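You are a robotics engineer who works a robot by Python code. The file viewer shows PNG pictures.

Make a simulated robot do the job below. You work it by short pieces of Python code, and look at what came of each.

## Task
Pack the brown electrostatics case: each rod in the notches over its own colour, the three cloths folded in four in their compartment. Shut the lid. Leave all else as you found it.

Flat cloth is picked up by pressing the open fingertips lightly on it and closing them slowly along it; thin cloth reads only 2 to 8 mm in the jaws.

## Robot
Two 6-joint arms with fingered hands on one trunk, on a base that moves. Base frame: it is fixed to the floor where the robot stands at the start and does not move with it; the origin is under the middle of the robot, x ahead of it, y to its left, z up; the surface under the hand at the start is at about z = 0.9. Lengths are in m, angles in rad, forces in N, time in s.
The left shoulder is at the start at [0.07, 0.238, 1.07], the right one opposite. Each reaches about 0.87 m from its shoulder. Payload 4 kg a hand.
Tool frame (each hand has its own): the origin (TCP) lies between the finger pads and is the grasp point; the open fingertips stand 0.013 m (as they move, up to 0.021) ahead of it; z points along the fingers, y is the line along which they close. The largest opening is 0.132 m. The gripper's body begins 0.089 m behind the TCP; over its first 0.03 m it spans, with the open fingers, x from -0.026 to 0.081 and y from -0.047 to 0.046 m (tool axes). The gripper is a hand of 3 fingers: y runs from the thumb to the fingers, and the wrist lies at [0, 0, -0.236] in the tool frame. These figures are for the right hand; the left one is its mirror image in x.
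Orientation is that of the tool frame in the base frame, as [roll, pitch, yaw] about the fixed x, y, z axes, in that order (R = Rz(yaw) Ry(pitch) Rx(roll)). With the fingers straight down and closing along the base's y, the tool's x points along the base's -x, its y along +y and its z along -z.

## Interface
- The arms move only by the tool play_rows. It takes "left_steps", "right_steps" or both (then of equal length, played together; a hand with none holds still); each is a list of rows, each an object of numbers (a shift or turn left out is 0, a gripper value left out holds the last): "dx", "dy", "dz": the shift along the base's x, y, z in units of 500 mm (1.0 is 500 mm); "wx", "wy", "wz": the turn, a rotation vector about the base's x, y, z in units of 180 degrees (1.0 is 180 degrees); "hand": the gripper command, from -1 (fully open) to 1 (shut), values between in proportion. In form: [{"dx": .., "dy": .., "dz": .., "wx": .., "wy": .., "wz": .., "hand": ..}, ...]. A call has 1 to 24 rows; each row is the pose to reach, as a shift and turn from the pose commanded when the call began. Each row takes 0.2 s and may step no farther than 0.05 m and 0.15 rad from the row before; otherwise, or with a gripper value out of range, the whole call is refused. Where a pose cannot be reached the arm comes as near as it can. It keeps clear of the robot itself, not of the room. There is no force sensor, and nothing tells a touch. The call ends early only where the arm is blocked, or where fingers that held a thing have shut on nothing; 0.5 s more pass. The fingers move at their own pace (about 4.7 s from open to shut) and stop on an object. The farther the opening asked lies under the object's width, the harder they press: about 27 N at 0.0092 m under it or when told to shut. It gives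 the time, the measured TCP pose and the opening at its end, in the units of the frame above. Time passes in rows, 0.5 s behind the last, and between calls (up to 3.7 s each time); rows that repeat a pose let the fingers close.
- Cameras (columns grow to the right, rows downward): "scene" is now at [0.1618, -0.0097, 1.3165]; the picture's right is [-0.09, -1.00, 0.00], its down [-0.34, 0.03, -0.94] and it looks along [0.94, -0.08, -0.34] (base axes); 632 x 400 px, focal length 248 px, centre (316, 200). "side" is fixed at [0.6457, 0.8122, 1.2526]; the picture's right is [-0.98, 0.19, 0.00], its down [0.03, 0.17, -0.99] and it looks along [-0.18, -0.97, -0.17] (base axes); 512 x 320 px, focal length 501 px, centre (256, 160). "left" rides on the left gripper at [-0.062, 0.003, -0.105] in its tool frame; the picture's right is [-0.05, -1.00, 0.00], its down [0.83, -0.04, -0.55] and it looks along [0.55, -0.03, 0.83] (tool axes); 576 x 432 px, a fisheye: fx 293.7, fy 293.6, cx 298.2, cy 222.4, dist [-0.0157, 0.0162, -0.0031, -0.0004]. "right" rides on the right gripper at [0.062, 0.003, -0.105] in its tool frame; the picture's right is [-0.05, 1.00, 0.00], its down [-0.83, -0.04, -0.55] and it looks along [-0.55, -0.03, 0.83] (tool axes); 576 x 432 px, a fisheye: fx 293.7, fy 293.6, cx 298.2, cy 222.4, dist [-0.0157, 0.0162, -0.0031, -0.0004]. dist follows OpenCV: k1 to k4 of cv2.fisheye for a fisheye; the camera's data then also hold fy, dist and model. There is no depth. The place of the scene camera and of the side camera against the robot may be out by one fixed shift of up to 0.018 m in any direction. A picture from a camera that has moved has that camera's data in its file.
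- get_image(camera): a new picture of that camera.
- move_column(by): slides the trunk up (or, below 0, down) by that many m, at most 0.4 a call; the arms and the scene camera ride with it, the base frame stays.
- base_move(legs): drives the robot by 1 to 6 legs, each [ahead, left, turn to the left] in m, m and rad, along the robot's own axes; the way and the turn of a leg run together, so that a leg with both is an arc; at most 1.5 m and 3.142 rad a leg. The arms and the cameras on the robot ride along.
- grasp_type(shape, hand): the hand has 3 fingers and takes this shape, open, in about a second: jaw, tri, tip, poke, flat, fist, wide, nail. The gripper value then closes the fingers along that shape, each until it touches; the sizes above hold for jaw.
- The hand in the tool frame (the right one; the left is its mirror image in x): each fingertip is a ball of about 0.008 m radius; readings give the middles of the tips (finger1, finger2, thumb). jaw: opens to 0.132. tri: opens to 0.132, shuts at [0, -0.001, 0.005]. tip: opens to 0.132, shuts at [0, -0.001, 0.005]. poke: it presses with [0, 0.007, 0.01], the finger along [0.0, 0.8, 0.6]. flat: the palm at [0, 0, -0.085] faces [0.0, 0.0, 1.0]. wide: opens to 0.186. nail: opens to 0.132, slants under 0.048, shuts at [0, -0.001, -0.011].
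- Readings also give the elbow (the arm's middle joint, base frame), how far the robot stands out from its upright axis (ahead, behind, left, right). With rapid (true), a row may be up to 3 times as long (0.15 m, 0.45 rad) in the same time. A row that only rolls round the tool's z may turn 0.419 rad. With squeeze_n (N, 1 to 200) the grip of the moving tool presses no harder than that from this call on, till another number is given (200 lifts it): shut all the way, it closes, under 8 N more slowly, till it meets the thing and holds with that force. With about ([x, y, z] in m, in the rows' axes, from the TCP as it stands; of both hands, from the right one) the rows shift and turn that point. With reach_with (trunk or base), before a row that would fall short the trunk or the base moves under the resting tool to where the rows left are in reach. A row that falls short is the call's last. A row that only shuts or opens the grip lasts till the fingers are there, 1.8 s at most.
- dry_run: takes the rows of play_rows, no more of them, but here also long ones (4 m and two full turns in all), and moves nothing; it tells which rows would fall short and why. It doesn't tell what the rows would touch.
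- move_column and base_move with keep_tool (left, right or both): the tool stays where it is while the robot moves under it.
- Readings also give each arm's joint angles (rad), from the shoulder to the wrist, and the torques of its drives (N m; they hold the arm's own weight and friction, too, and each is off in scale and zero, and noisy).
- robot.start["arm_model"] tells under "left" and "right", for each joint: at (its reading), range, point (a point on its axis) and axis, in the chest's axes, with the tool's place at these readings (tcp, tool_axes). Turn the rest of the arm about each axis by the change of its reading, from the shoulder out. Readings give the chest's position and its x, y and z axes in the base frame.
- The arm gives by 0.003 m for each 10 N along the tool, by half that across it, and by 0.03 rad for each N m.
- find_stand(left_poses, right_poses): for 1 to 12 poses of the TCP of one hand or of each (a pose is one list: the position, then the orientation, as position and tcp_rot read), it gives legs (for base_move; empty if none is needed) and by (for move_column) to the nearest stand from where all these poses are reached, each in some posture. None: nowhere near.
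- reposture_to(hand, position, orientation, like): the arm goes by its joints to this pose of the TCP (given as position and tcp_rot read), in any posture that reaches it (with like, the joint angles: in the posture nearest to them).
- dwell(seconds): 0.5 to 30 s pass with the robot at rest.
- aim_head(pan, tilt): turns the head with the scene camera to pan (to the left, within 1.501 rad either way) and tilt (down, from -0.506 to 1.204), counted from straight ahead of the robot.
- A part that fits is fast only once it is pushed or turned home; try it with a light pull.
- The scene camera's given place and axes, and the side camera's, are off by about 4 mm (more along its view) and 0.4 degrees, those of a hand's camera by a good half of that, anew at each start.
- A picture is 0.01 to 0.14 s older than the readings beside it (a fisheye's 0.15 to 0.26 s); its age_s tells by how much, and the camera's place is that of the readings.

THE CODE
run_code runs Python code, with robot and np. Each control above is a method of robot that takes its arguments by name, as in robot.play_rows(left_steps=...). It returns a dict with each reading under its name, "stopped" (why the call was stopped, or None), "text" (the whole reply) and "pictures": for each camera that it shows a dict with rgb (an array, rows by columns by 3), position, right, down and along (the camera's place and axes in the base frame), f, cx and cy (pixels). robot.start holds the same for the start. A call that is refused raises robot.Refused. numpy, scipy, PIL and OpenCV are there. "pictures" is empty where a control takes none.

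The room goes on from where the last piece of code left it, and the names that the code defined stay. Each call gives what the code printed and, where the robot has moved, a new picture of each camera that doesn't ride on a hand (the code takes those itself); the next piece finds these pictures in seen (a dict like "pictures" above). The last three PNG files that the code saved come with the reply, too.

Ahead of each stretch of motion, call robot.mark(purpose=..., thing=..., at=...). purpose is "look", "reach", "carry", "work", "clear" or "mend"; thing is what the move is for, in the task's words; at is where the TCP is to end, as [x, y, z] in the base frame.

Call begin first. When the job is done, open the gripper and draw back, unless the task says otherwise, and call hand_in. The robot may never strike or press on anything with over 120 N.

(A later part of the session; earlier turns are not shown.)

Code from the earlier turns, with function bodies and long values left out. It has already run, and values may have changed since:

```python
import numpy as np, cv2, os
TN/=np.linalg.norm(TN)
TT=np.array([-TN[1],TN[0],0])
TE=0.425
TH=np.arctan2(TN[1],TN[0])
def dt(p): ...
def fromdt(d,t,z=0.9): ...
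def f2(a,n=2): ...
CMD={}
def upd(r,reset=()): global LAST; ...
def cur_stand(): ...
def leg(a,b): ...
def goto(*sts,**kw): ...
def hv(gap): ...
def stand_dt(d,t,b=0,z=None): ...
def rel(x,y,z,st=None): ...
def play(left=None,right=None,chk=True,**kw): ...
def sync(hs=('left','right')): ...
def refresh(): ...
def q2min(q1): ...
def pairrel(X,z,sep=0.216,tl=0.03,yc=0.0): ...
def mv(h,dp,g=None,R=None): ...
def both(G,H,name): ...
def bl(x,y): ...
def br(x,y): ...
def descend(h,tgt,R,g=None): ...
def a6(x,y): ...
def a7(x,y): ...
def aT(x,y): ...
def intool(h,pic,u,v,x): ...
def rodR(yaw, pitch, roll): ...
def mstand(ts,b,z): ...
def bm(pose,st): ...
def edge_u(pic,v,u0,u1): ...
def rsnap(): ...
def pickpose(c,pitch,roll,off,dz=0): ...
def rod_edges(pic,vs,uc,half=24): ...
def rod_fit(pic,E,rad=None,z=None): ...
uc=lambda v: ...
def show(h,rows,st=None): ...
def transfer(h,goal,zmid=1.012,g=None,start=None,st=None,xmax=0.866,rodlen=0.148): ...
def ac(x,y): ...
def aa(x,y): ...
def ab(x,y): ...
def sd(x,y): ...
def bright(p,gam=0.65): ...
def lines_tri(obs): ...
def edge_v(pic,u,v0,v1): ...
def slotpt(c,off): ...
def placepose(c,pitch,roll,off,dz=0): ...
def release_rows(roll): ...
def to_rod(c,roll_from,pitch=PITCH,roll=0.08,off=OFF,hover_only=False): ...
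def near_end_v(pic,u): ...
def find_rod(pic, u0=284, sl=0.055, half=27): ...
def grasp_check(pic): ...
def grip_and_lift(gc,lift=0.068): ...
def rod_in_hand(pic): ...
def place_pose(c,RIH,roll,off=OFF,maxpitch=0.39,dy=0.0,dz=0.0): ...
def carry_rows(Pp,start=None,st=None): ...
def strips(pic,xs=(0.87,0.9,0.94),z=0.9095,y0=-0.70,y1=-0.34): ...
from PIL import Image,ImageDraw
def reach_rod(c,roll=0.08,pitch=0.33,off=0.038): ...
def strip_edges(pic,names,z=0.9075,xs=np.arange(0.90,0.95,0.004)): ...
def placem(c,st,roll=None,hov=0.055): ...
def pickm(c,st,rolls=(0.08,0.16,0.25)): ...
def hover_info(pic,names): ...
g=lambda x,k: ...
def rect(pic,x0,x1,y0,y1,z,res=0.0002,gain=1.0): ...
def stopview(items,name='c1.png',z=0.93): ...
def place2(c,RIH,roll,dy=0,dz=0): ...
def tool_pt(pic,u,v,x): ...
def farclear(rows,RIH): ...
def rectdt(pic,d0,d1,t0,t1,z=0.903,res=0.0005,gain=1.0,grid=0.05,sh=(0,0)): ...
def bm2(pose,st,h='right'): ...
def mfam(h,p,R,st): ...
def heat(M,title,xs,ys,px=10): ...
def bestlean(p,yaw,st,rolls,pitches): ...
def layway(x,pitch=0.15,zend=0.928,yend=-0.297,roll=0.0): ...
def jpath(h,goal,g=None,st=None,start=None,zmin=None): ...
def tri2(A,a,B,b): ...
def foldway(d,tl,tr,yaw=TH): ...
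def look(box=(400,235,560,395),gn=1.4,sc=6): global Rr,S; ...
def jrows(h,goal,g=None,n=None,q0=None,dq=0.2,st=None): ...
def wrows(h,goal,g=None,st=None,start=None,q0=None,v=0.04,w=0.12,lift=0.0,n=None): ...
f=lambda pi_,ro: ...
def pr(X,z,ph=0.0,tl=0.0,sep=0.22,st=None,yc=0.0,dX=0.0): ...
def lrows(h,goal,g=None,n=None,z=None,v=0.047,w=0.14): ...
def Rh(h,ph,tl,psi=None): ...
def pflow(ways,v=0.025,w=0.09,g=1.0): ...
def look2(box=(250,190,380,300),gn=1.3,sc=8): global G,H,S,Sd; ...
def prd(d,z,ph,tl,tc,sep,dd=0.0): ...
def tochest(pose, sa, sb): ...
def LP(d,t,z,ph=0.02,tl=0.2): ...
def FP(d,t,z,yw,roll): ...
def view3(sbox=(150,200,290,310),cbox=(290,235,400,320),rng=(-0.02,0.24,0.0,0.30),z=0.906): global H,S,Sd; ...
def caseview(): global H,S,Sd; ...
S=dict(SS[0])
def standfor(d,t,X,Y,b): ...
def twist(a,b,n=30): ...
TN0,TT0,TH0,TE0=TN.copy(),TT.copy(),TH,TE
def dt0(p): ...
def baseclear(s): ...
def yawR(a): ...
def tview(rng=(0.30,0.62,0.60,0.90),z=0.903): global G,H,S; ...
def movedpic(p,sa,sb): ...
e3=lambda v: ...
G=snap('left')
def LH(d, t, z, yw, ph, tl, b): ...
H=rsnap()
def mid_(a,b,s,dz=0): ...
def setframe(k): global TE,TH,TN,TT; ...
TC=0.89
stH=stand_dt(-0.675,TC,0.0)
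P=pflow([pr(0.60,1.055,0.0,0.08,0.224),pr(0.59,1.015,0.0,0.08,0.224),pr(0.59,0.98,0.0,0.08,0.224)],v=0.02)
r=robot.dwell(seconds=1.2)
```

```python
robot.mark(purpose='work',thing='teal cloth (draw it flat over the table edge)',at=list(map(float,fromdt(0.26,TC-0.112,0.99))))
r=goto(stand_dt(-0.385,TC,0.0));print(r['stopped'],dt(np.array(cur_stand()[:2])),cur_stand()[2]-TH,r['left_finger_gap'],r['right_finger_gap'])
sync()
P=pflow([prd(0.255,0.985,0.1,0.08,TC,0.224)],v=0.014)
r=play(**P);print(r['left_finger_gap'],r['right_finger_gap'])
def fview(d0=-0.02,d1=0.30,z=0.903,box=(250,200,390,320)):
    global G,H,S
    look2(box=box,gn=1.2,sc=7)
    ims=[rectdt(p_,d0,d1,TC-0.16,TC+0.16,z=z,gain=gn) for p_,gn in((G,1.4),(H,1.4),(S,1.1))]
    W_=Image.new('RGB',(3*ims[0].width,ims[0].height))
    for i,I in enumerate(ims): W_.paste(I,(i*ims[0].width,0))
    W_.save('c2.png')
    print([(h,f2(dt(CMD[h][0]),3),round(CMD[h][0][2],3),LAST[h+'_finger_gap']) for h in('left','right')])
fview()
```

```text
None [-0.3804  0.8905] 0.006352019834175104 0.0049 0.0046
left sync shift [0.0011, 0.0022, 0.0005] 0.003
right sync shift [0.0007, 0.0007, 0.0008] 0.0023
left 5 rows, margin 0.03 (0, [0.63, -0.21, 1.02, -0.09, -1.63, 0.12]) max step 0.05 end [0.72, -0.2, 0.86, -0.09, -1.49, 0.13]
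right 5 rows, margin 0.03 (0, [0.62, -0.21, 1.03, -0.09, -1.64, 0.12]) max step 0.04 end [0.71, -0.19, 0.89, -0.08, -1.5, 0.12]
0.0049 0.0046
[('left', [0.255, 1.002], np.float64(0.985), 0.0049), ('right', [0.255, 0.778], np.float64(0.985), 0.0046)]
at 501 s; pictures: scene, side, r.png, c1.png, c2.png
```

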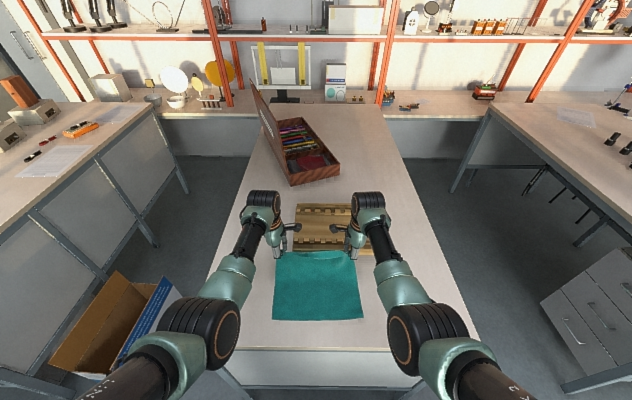

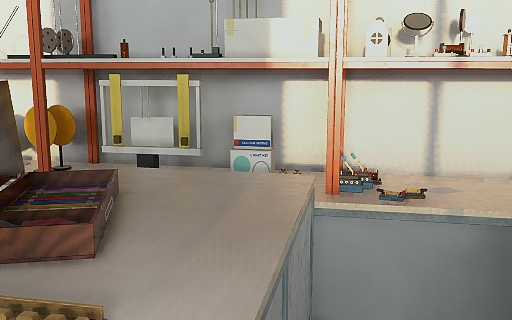

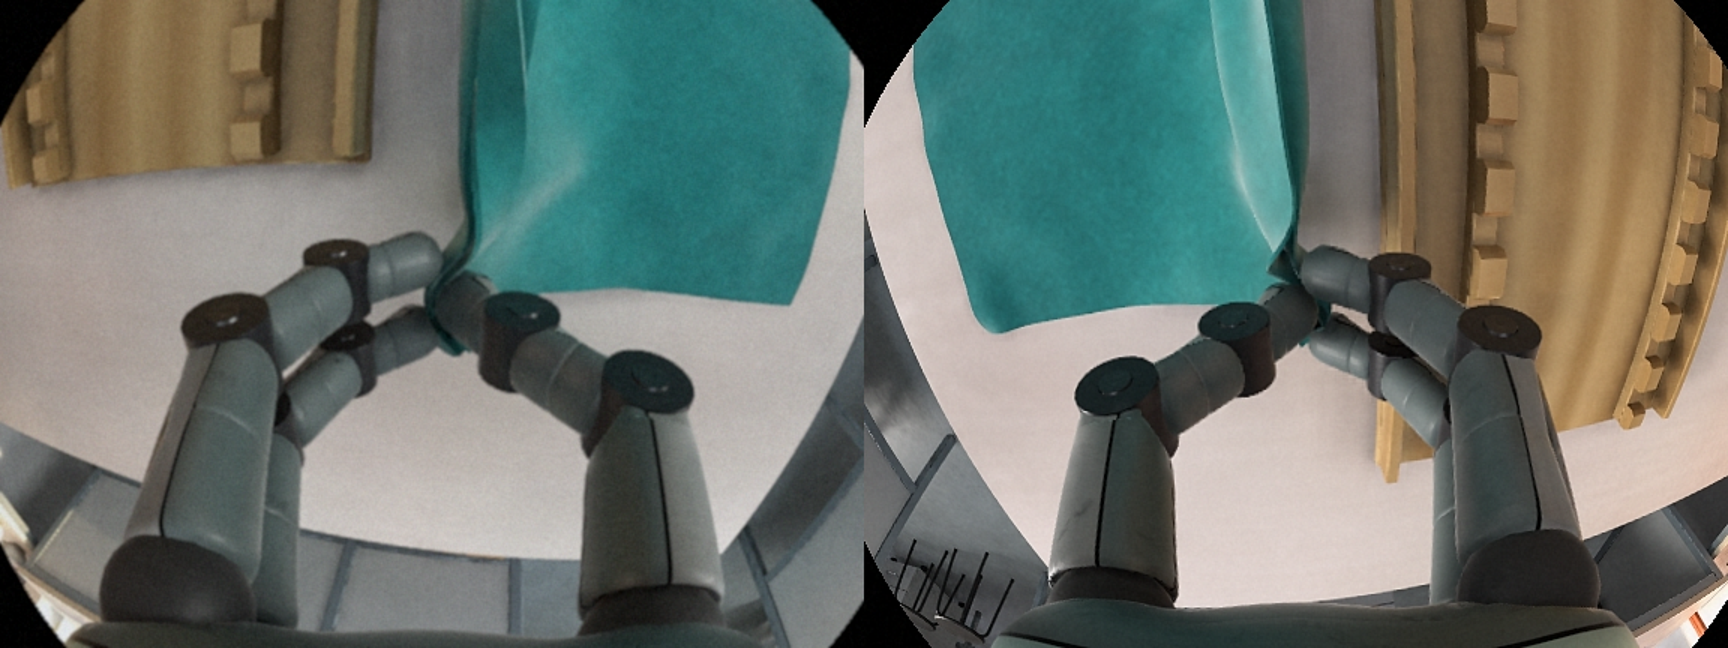

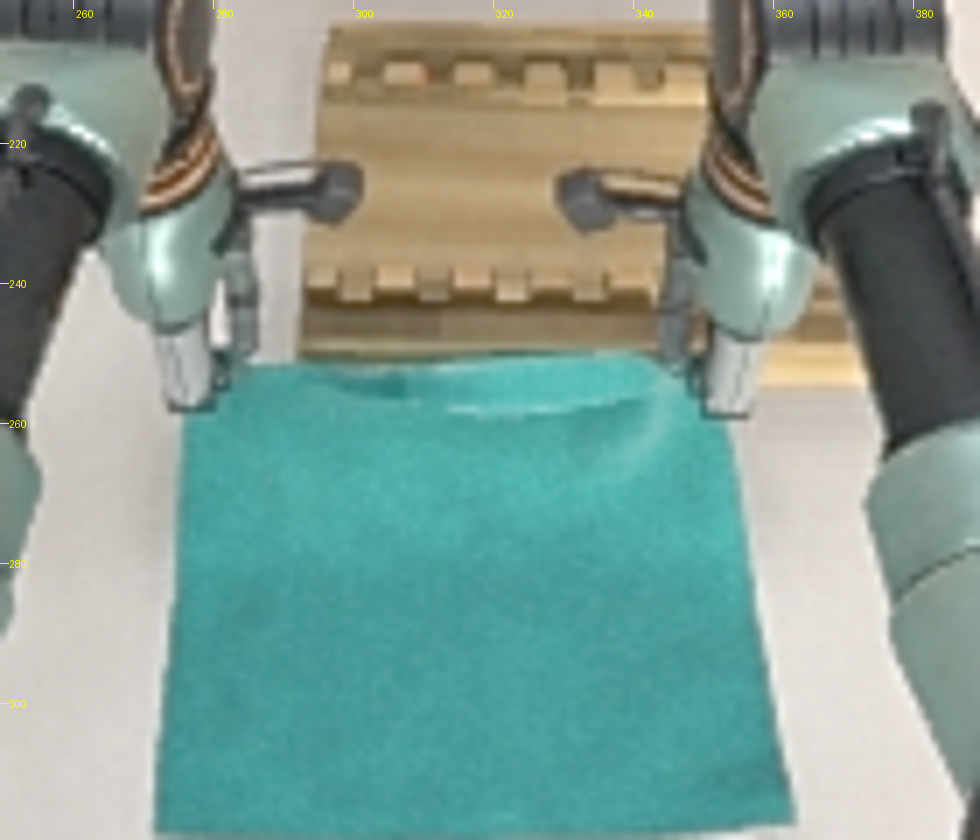

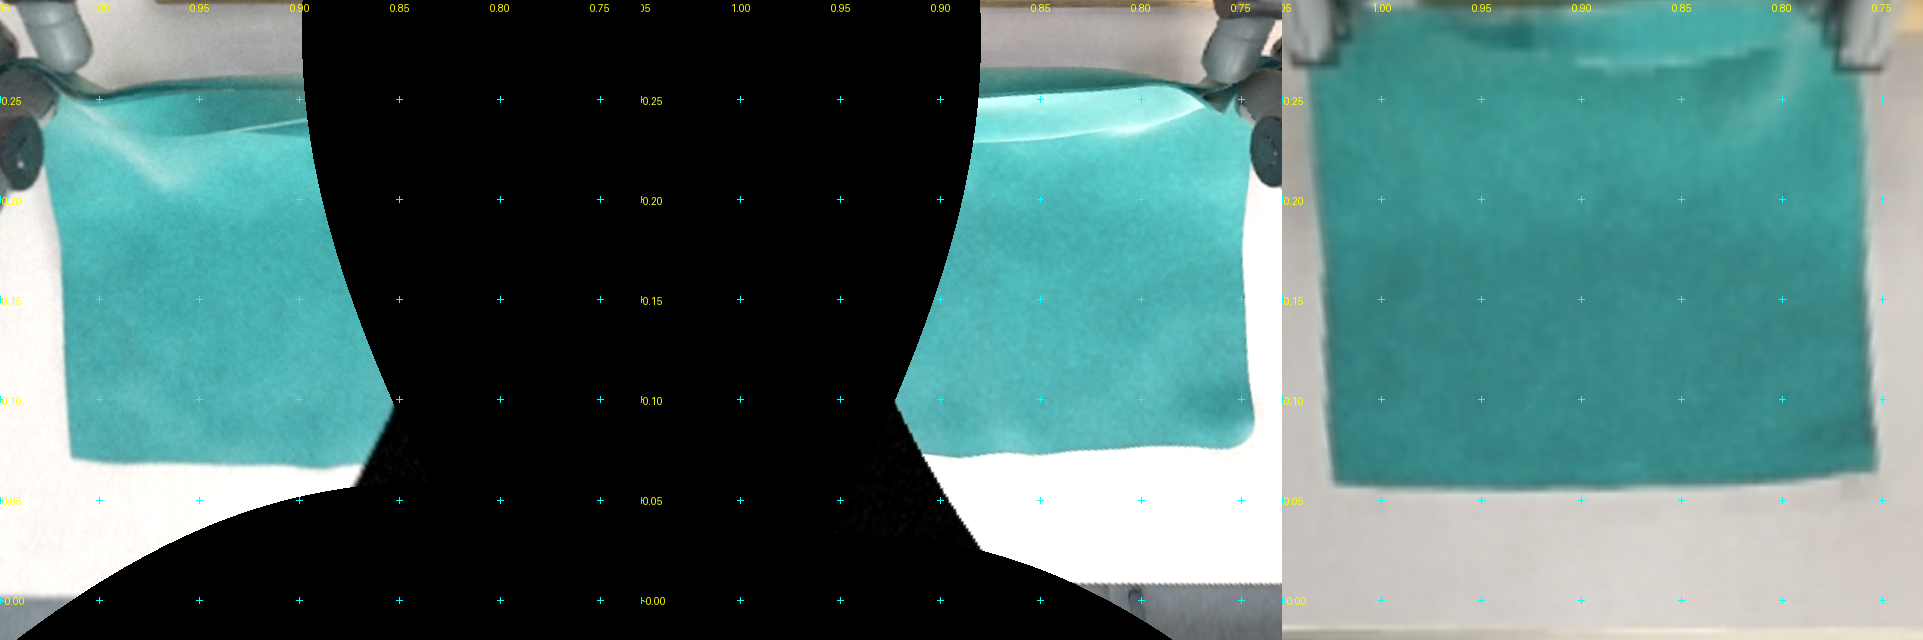

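```python
robot.mark(purpose='work',thing='teal cloth (first fold)',at=list(map(float,fromdt(0.10,TC-0.12,0.92))))
TC=0.885
r=goto(stand_dt(-0.482,TC,0.0));print(r['stopped'],dt(np.array(cur_stand()[:2])),cur_stand()[2]-TH,r['left_finger_gap'],r['right_finger_gap'])
sync()
P=pflow([prd(0.135,0.968,0.06,0.08,0.883,0.225),prd(0.12,0.948,0.03,0.08,0.882,0.226)],v=0.014)
r=play(**P);print(r['left_finger_gap'],r['right_finger_gap'])
fview(box=(250,210,390,310))
```

```text
None [-0.4862  0.8847] 0.0006139307515271586 0.0049 0.0046
left sync shift [0.0001, -0.0009, -0.0017] 0.002
right sync shift [-0.0022, -0.0058, -0.0027] 0.005
left 5 rows, margin 0.06 (4, [0.68, -0.2, 0.83, -0.08, -1.48, 0.13]) max step 0.02 end [0.68, -0.2, 0.83, -0.08, -1.48, 0.13]
right 5 rows, margin 0.07 (3, [0.68, -0.19, 0.85, -0.07, -1.49, 0.12]) max step 0.06 end [0.67, -0.19, 0.84, -0.07, -1.48, 0.12]
0.0049 0.0046
[('left', [0.12, 0.995], np.float64(0.948), 0.0049), ('right', [0.12, 0.769], np.float64(0.948), 0.0046)]
at 505 s; pictures: scene, side, r.png, c1.png, c2.png
```

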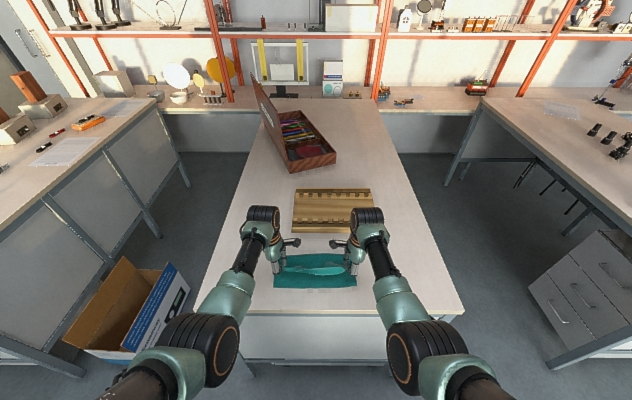

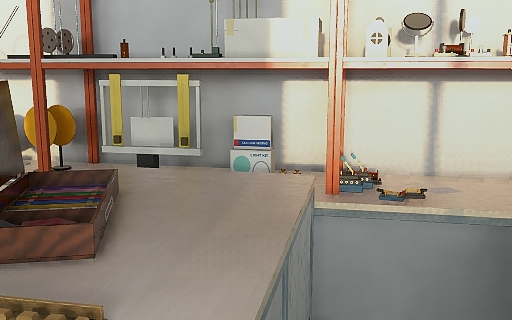

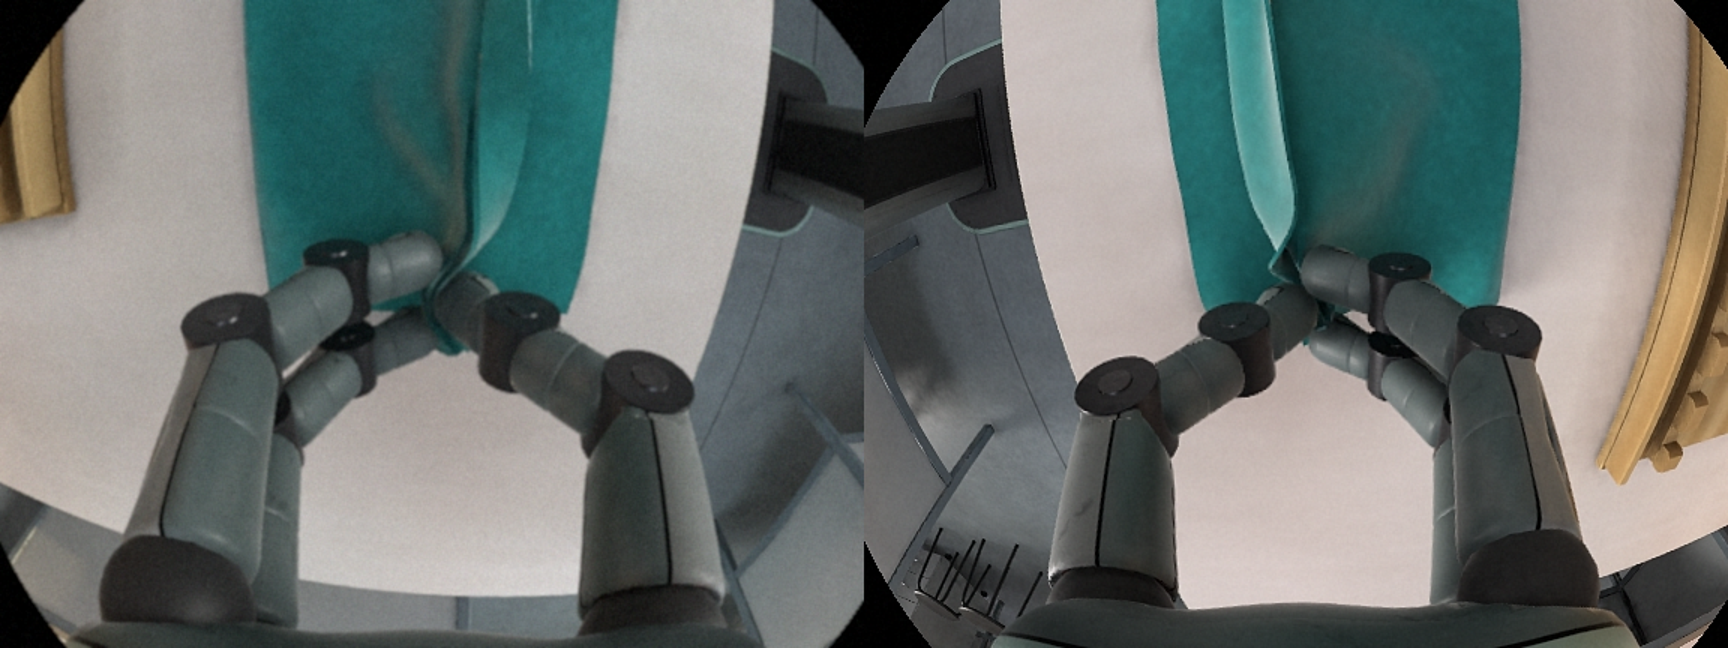

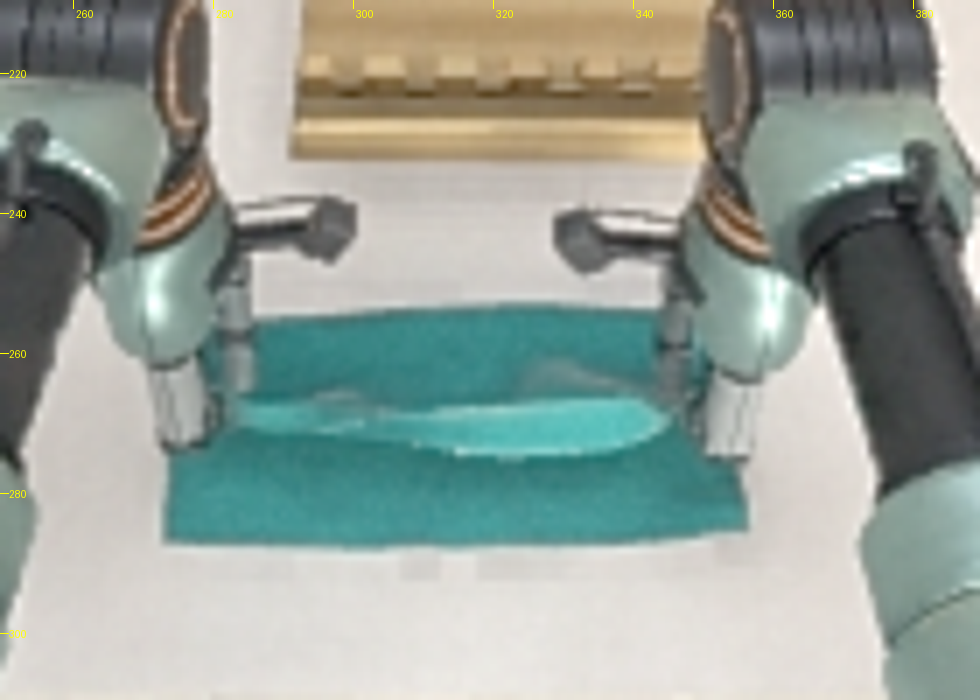

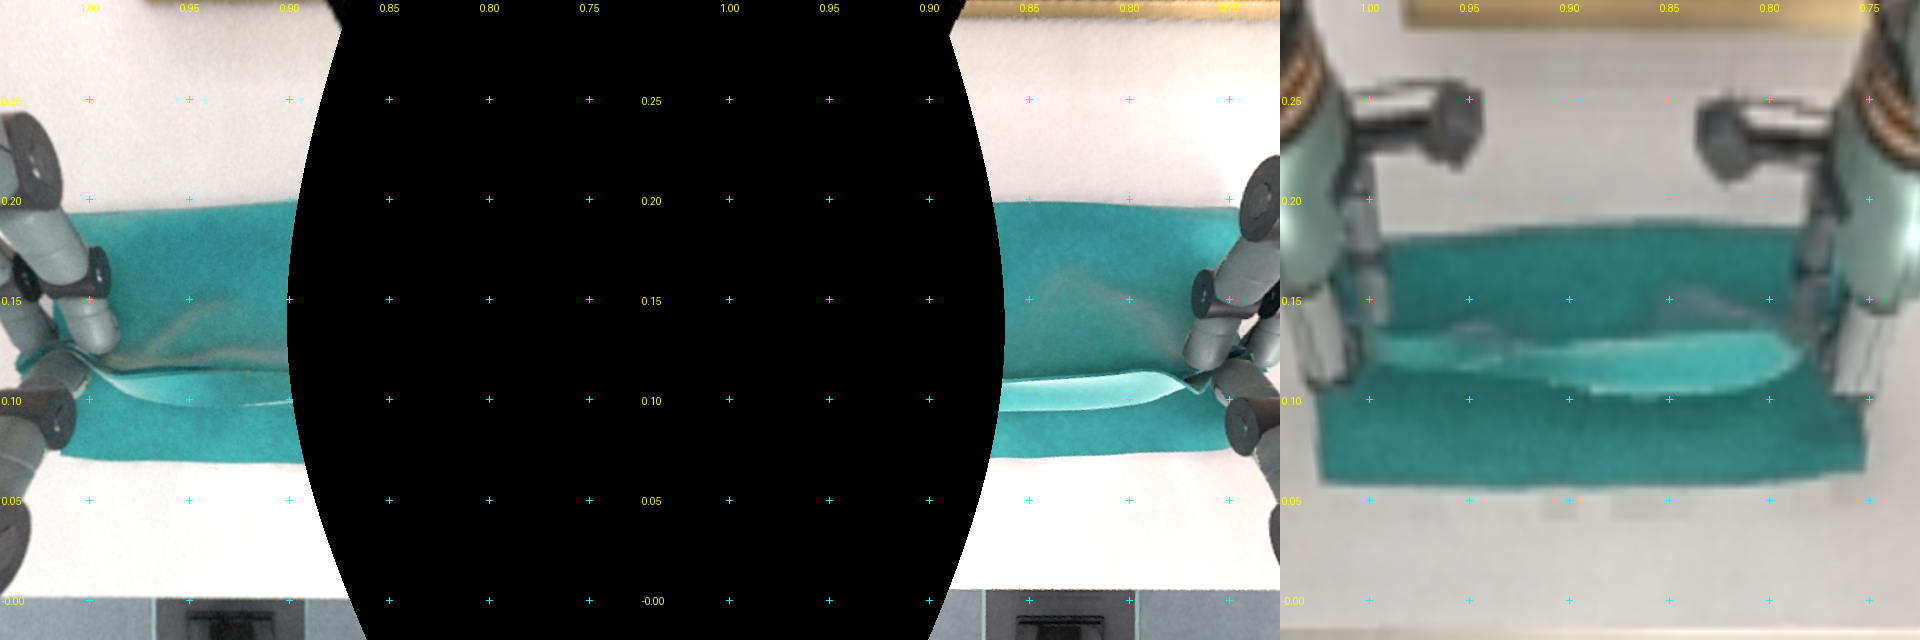

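```python
TCc=0.882
ways=[prd(0.107,0.944,0.03,0.08,TCc,0.226),prd(0.100,0.936,0.03,0.08,TCc,0.227),prd(0.102,0.926,0.04,0.07,TCc,0.228),prd(0.108,0.9175,0.05,0.06,TCc,0.229)]
P=pflow(ways,v=0.009)
endp=prd(0.096,0.9145,0.05,0.06,TCc,0.229);print([round(float(bm2(p_,cur_stand(),h)),3) for p_,h in zip(endp,('left','right'))])
r=play(**P);print(r['left_position'],r['right_position'])
fview(box=(250,230,390,310))
```

```text
[0.003, 0.014]
left 7 rows, margin 0.01 (3, [0.57, -0.21, 0.96, -0.1, -1.5, 0.12]) max step 0.04 end [0.6, -0.21, 0.86, -0.12, -1.41, 0.13]
right 7 rows, margin 0.03 (3, [0.56, -0.2, 0.97, -0.09, -1.51, 0.11]) max step 0.04 end [0.59, -0.19, 0.87, -0.11, -1.42, 0.12]
[1.2298, 0.3768, 0.9181] [1.0202, 0.4686, 0.9188]
[('left', [0.108, 0.997], np.float64(0.918), 0.0049), ('right', [0.108, 0.768], np.float64(0.918), 0.0044)]
at 507 s; pictures: scene, side, r.png, c1.png, c2.png
```

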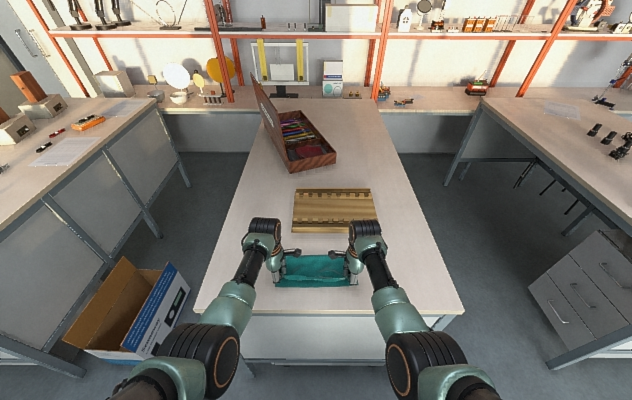

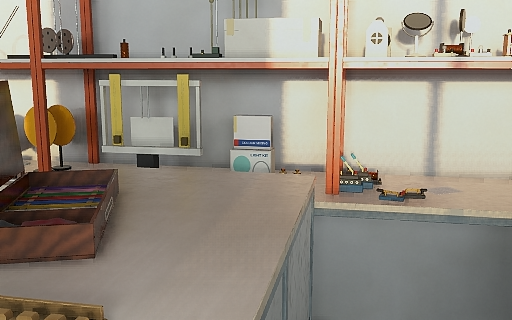

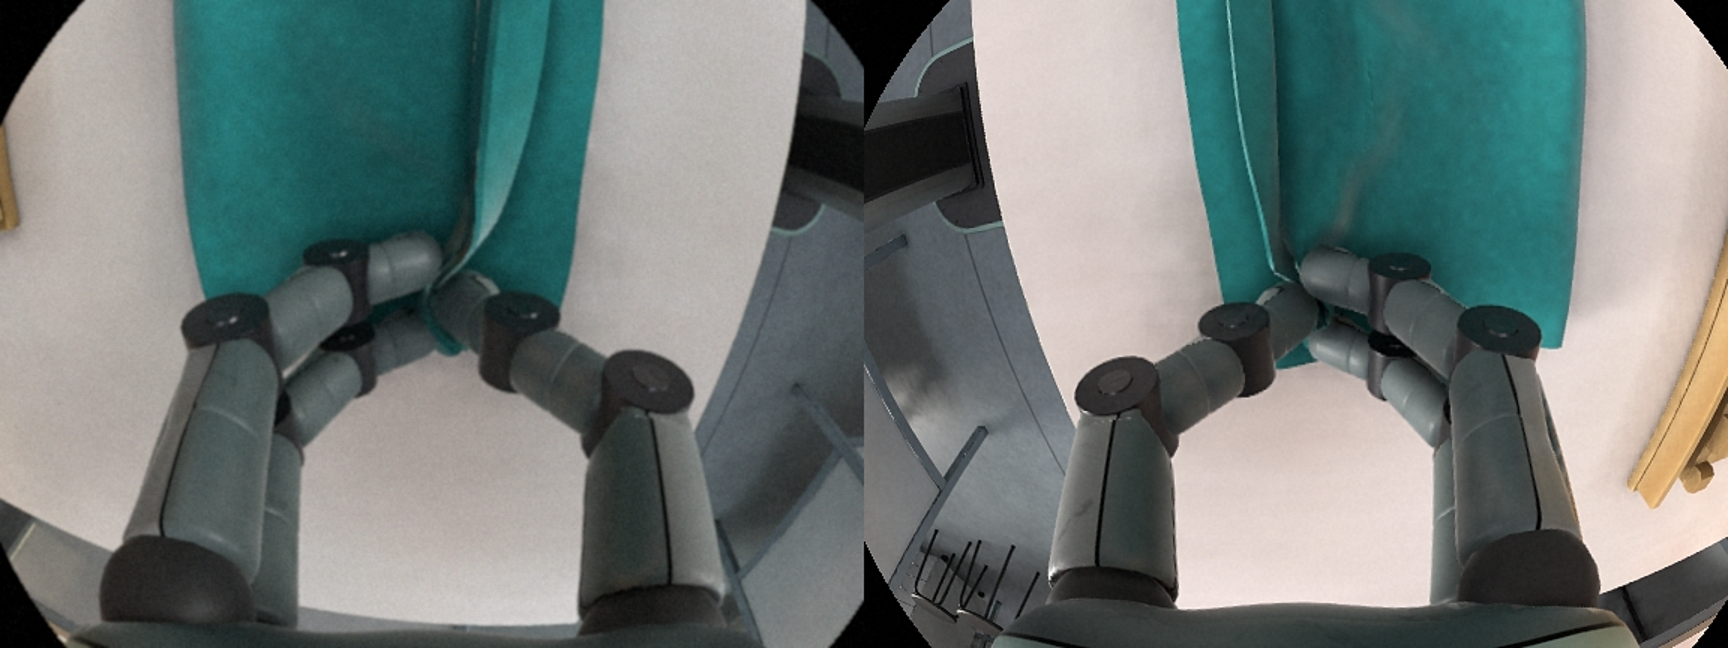

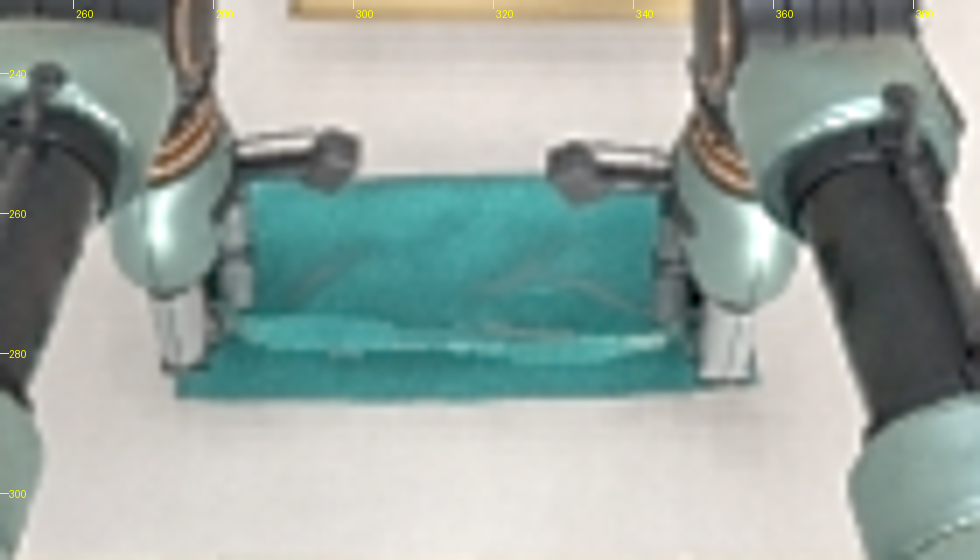

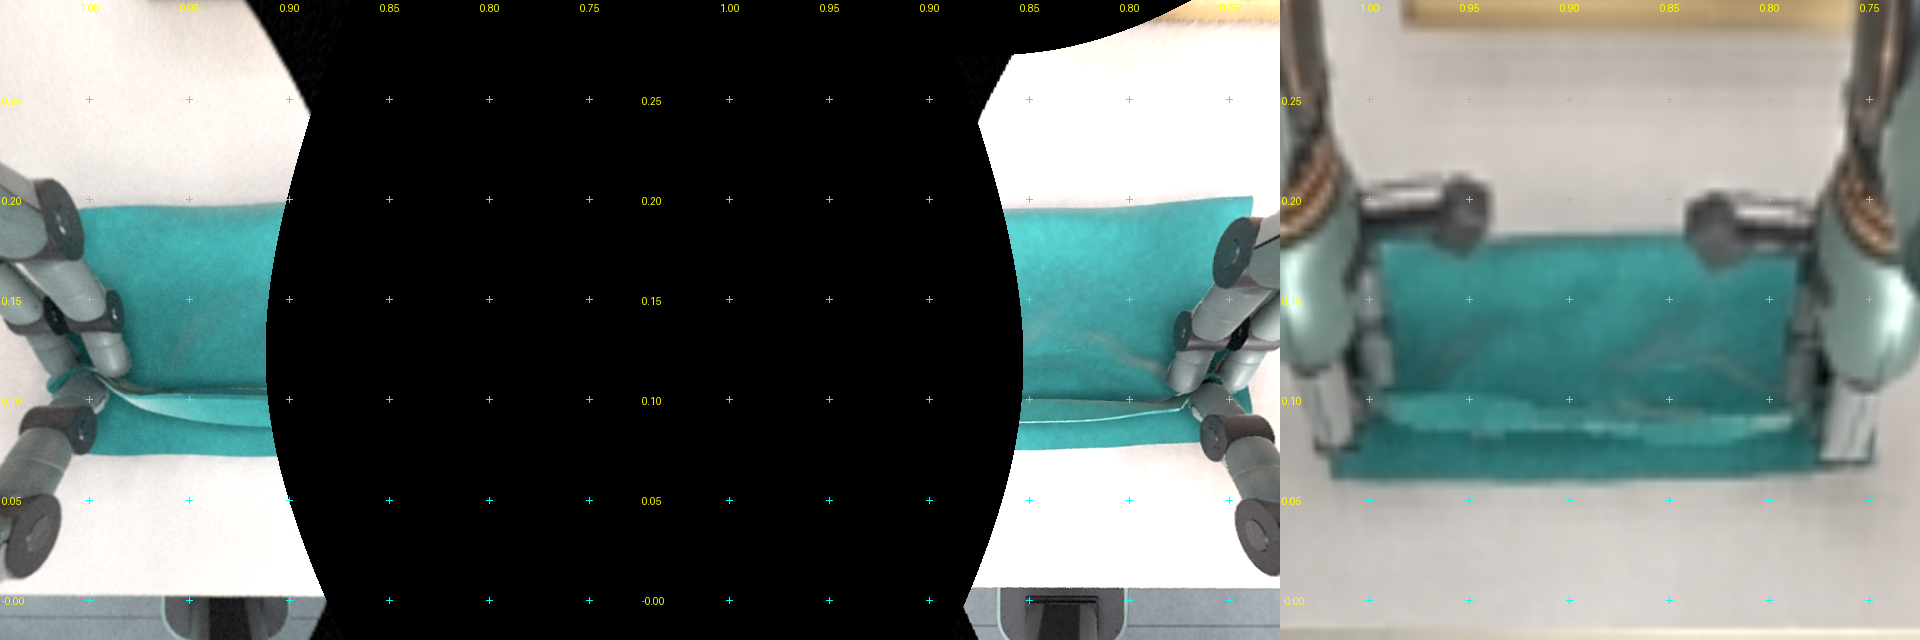

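```python
robot.mark(purpose='clear',thing='teal cloth',at=list(map(float,fromdt(0.097,0.768,0.92))))
L=[];R=[]
for gp,d_,z_,tl_ in((0.011,0.105,0.9175,0.06),(0.017,0.102,0.918,0.07),(0.023,0.099,0.9185,0.08),(0.028,0.0965,0.919,0.09)):
    a=prd(d_,z_,0.04,tl_,TCc,0.229);L.append((a[0][0],a[0][1],hv(gp)));R.append((a[1][0],a[1][1],hv(gp)))
r=play(left=L,right=R);print(r['left_position'],r['right_position'])
fview(box=(250,230,390,310))
```

```text
left 4 rows, margin 0.02 (3, [0.55, -0.2, 0.94, -0.09, -1.46, 0.11]) max step 0.03 end [0.55, -0.2, 0.94, -0.09, -1.46, 0.11]
right 4 rows, margin 0.03 (3, [0.55, -0.19, 0.96, -0.07, -1.46, 0.1]) max step 0.03 end [0.55, -0.19, 0.96, -0.07, -1.46, 0.1]
[1.2346, 0.3883, 0.9191] [1.0236, 0.4798, 0.9202]
[('left', [0.097, 0.996], np.float64(0.919), 0.0282), ('right', [0.096, 0.767], np.float64(0.919), 0.0282)]
at 508 s; pictures: scene, side, r.png, c1.png, c2.png
```

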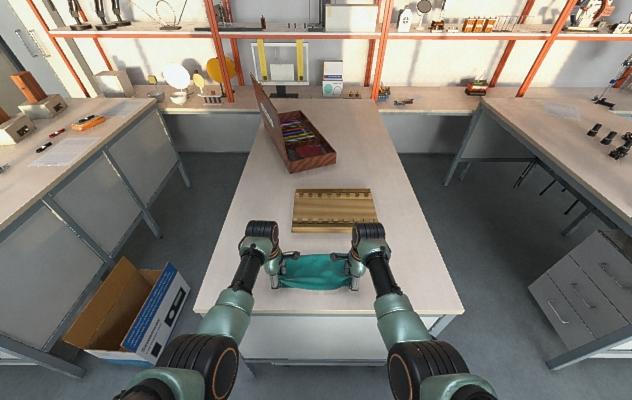

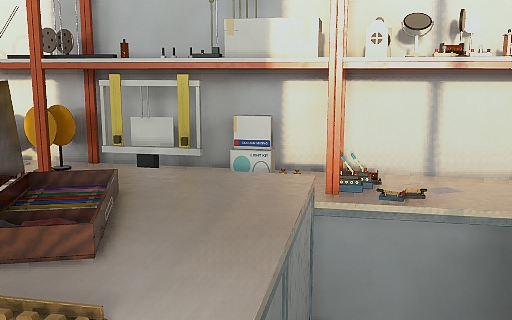

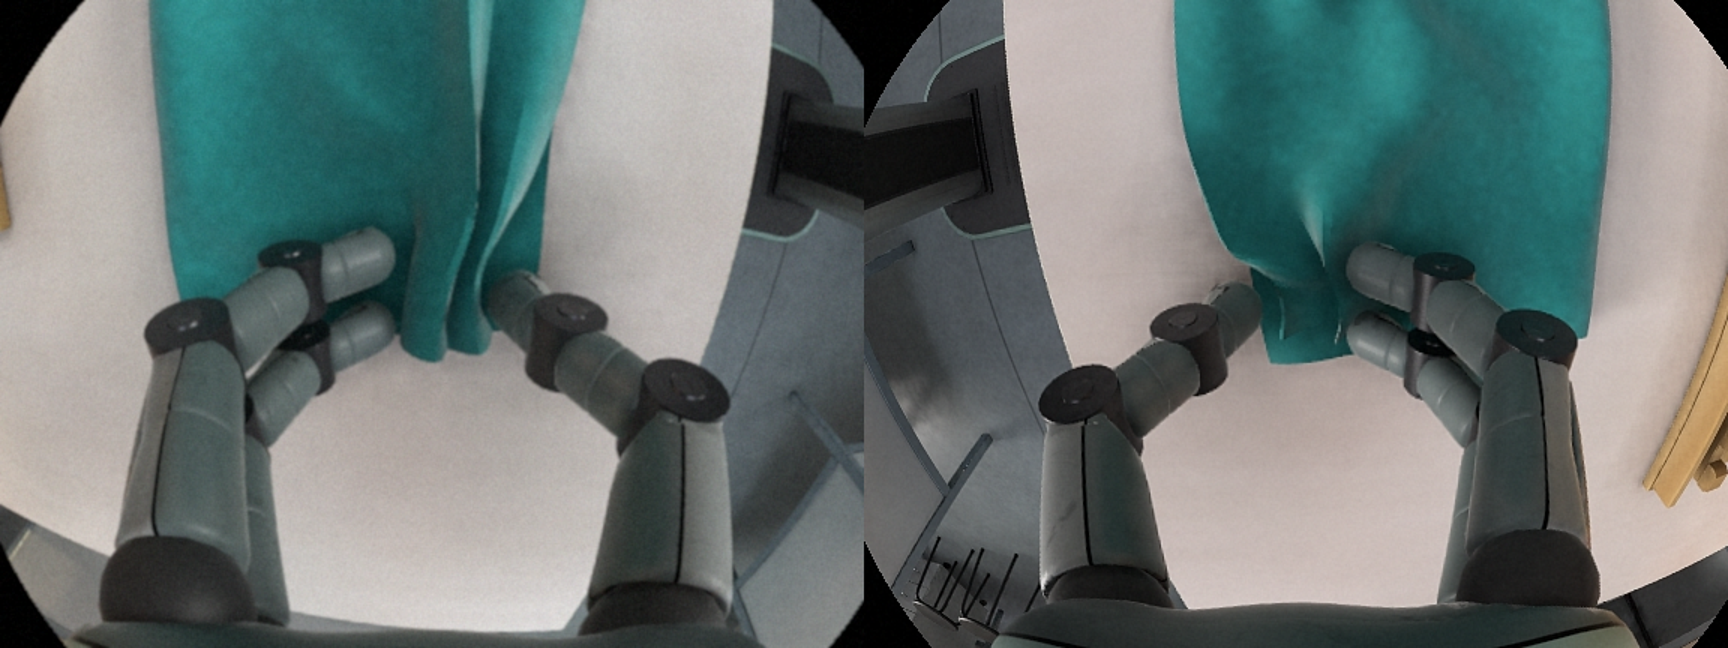

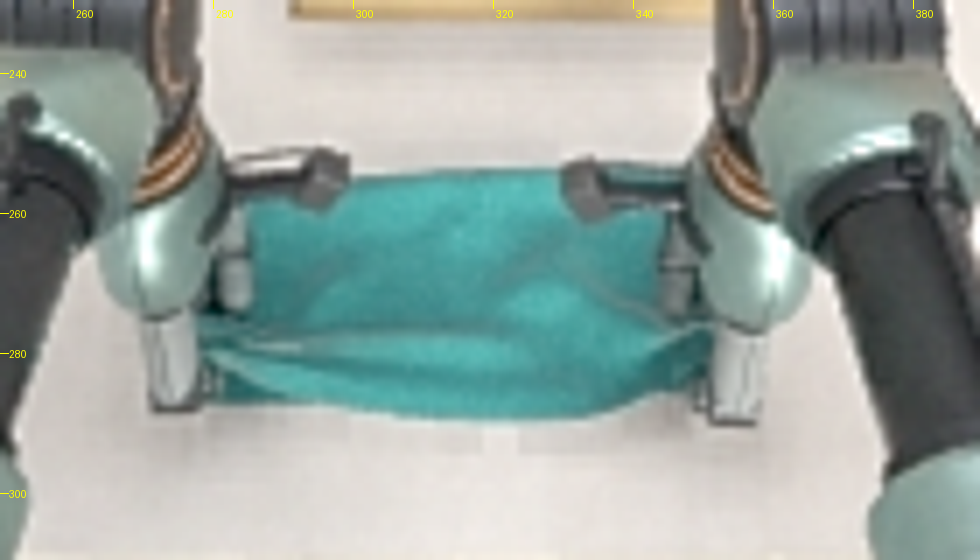

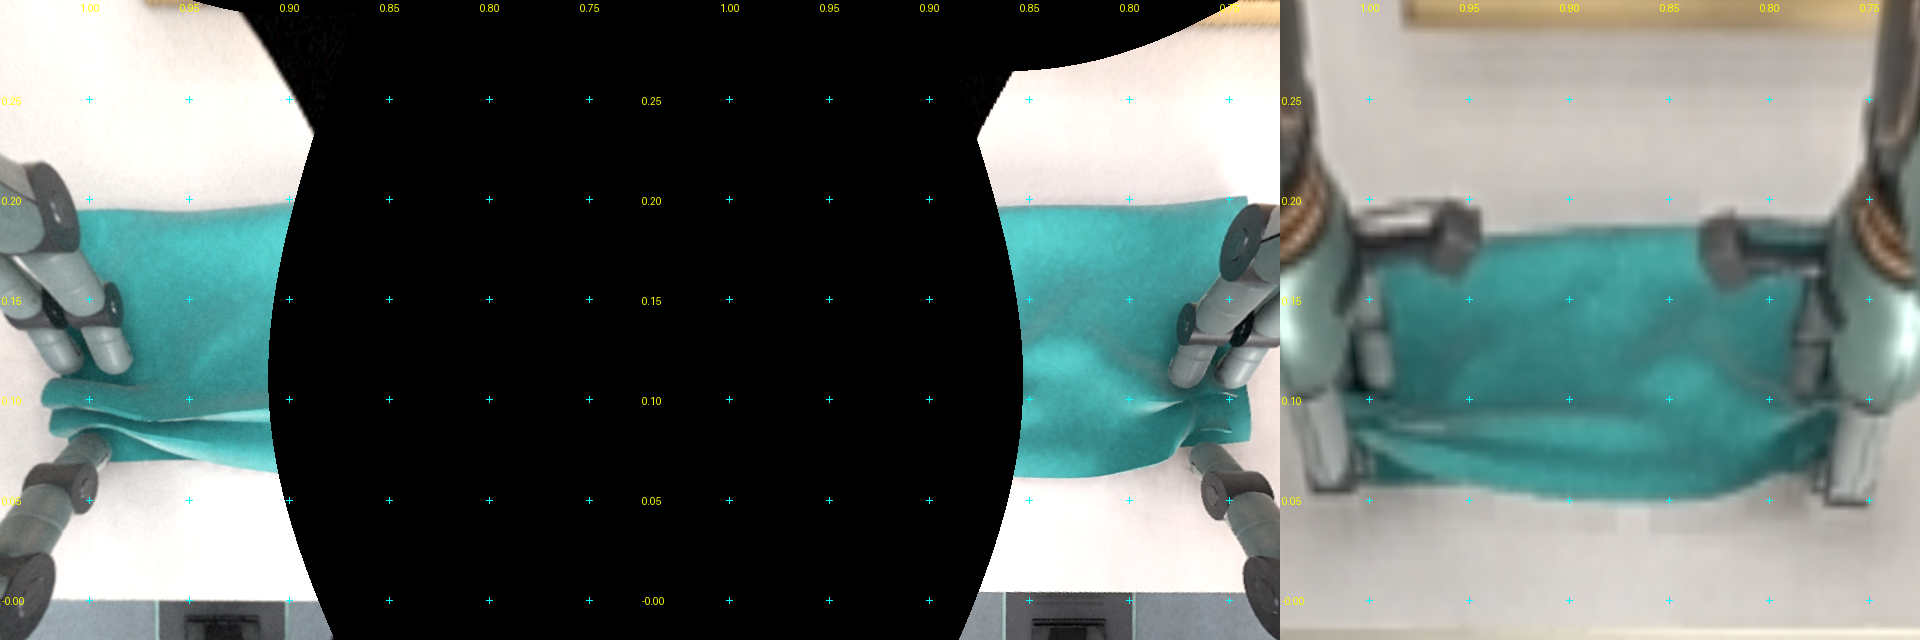

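```python
L=[];R=[]
for gp,d_,z_,tl_,sp in((0.034,0.0935,0.921,0.10,0.229),(0.040,0.0905,0.923,0.11,0.229),(0.045,0.088,0.928,0.12,0.23),(0.045,0.088,0.94,0.12,0.233),(0.045,0.091,0.958,0.11,0.24),(0.045,0.095,0.972,0.10,0.247),(0.045,0.097,0.978,0.10,0.25)):
    a=prd(d_,z_,0.03,tl_,TCc,sp);L.append((a[0][0],a[0][1],hv(gp)));R.append((a[1][0],a[1][1],hv(gp)))
robot.mark(purpose='clear',thing='teal cloth',at=list(map(float,R[-1][0])))
r=play(left=L,right=R);print(r['left_position'],r['right_position'])
fview(box=(250,230,390,310))
```

```text
left 7 rows, margin 0.01 (3, [0.51, -0.19, 1.07, -0.05, -1.55, 0.09]) max step 0.05 end [0.54, -0.19, 1.15, -0.07, -1.66, 0.09]
right 7 rows, margin 0.02 (3, [0.51, -0.18, 1.08, -0.04, -1.56, 0.09]) max step 0.05 end [0.54, -0.18, 1.16, -0.06, -1.66, 0.09]
[1.2439, 0.3836, 0.9786] [1.0142, 0.4826, 0.9793]
[('left', [0.097, 1.007], np.float64(0.978), 0.0452), ('right', [0.097, 0.757], np.float64(0.978), 0.0451)]
at 510 s; pictures: scene, side, r.png, c1.png, c2.png
```

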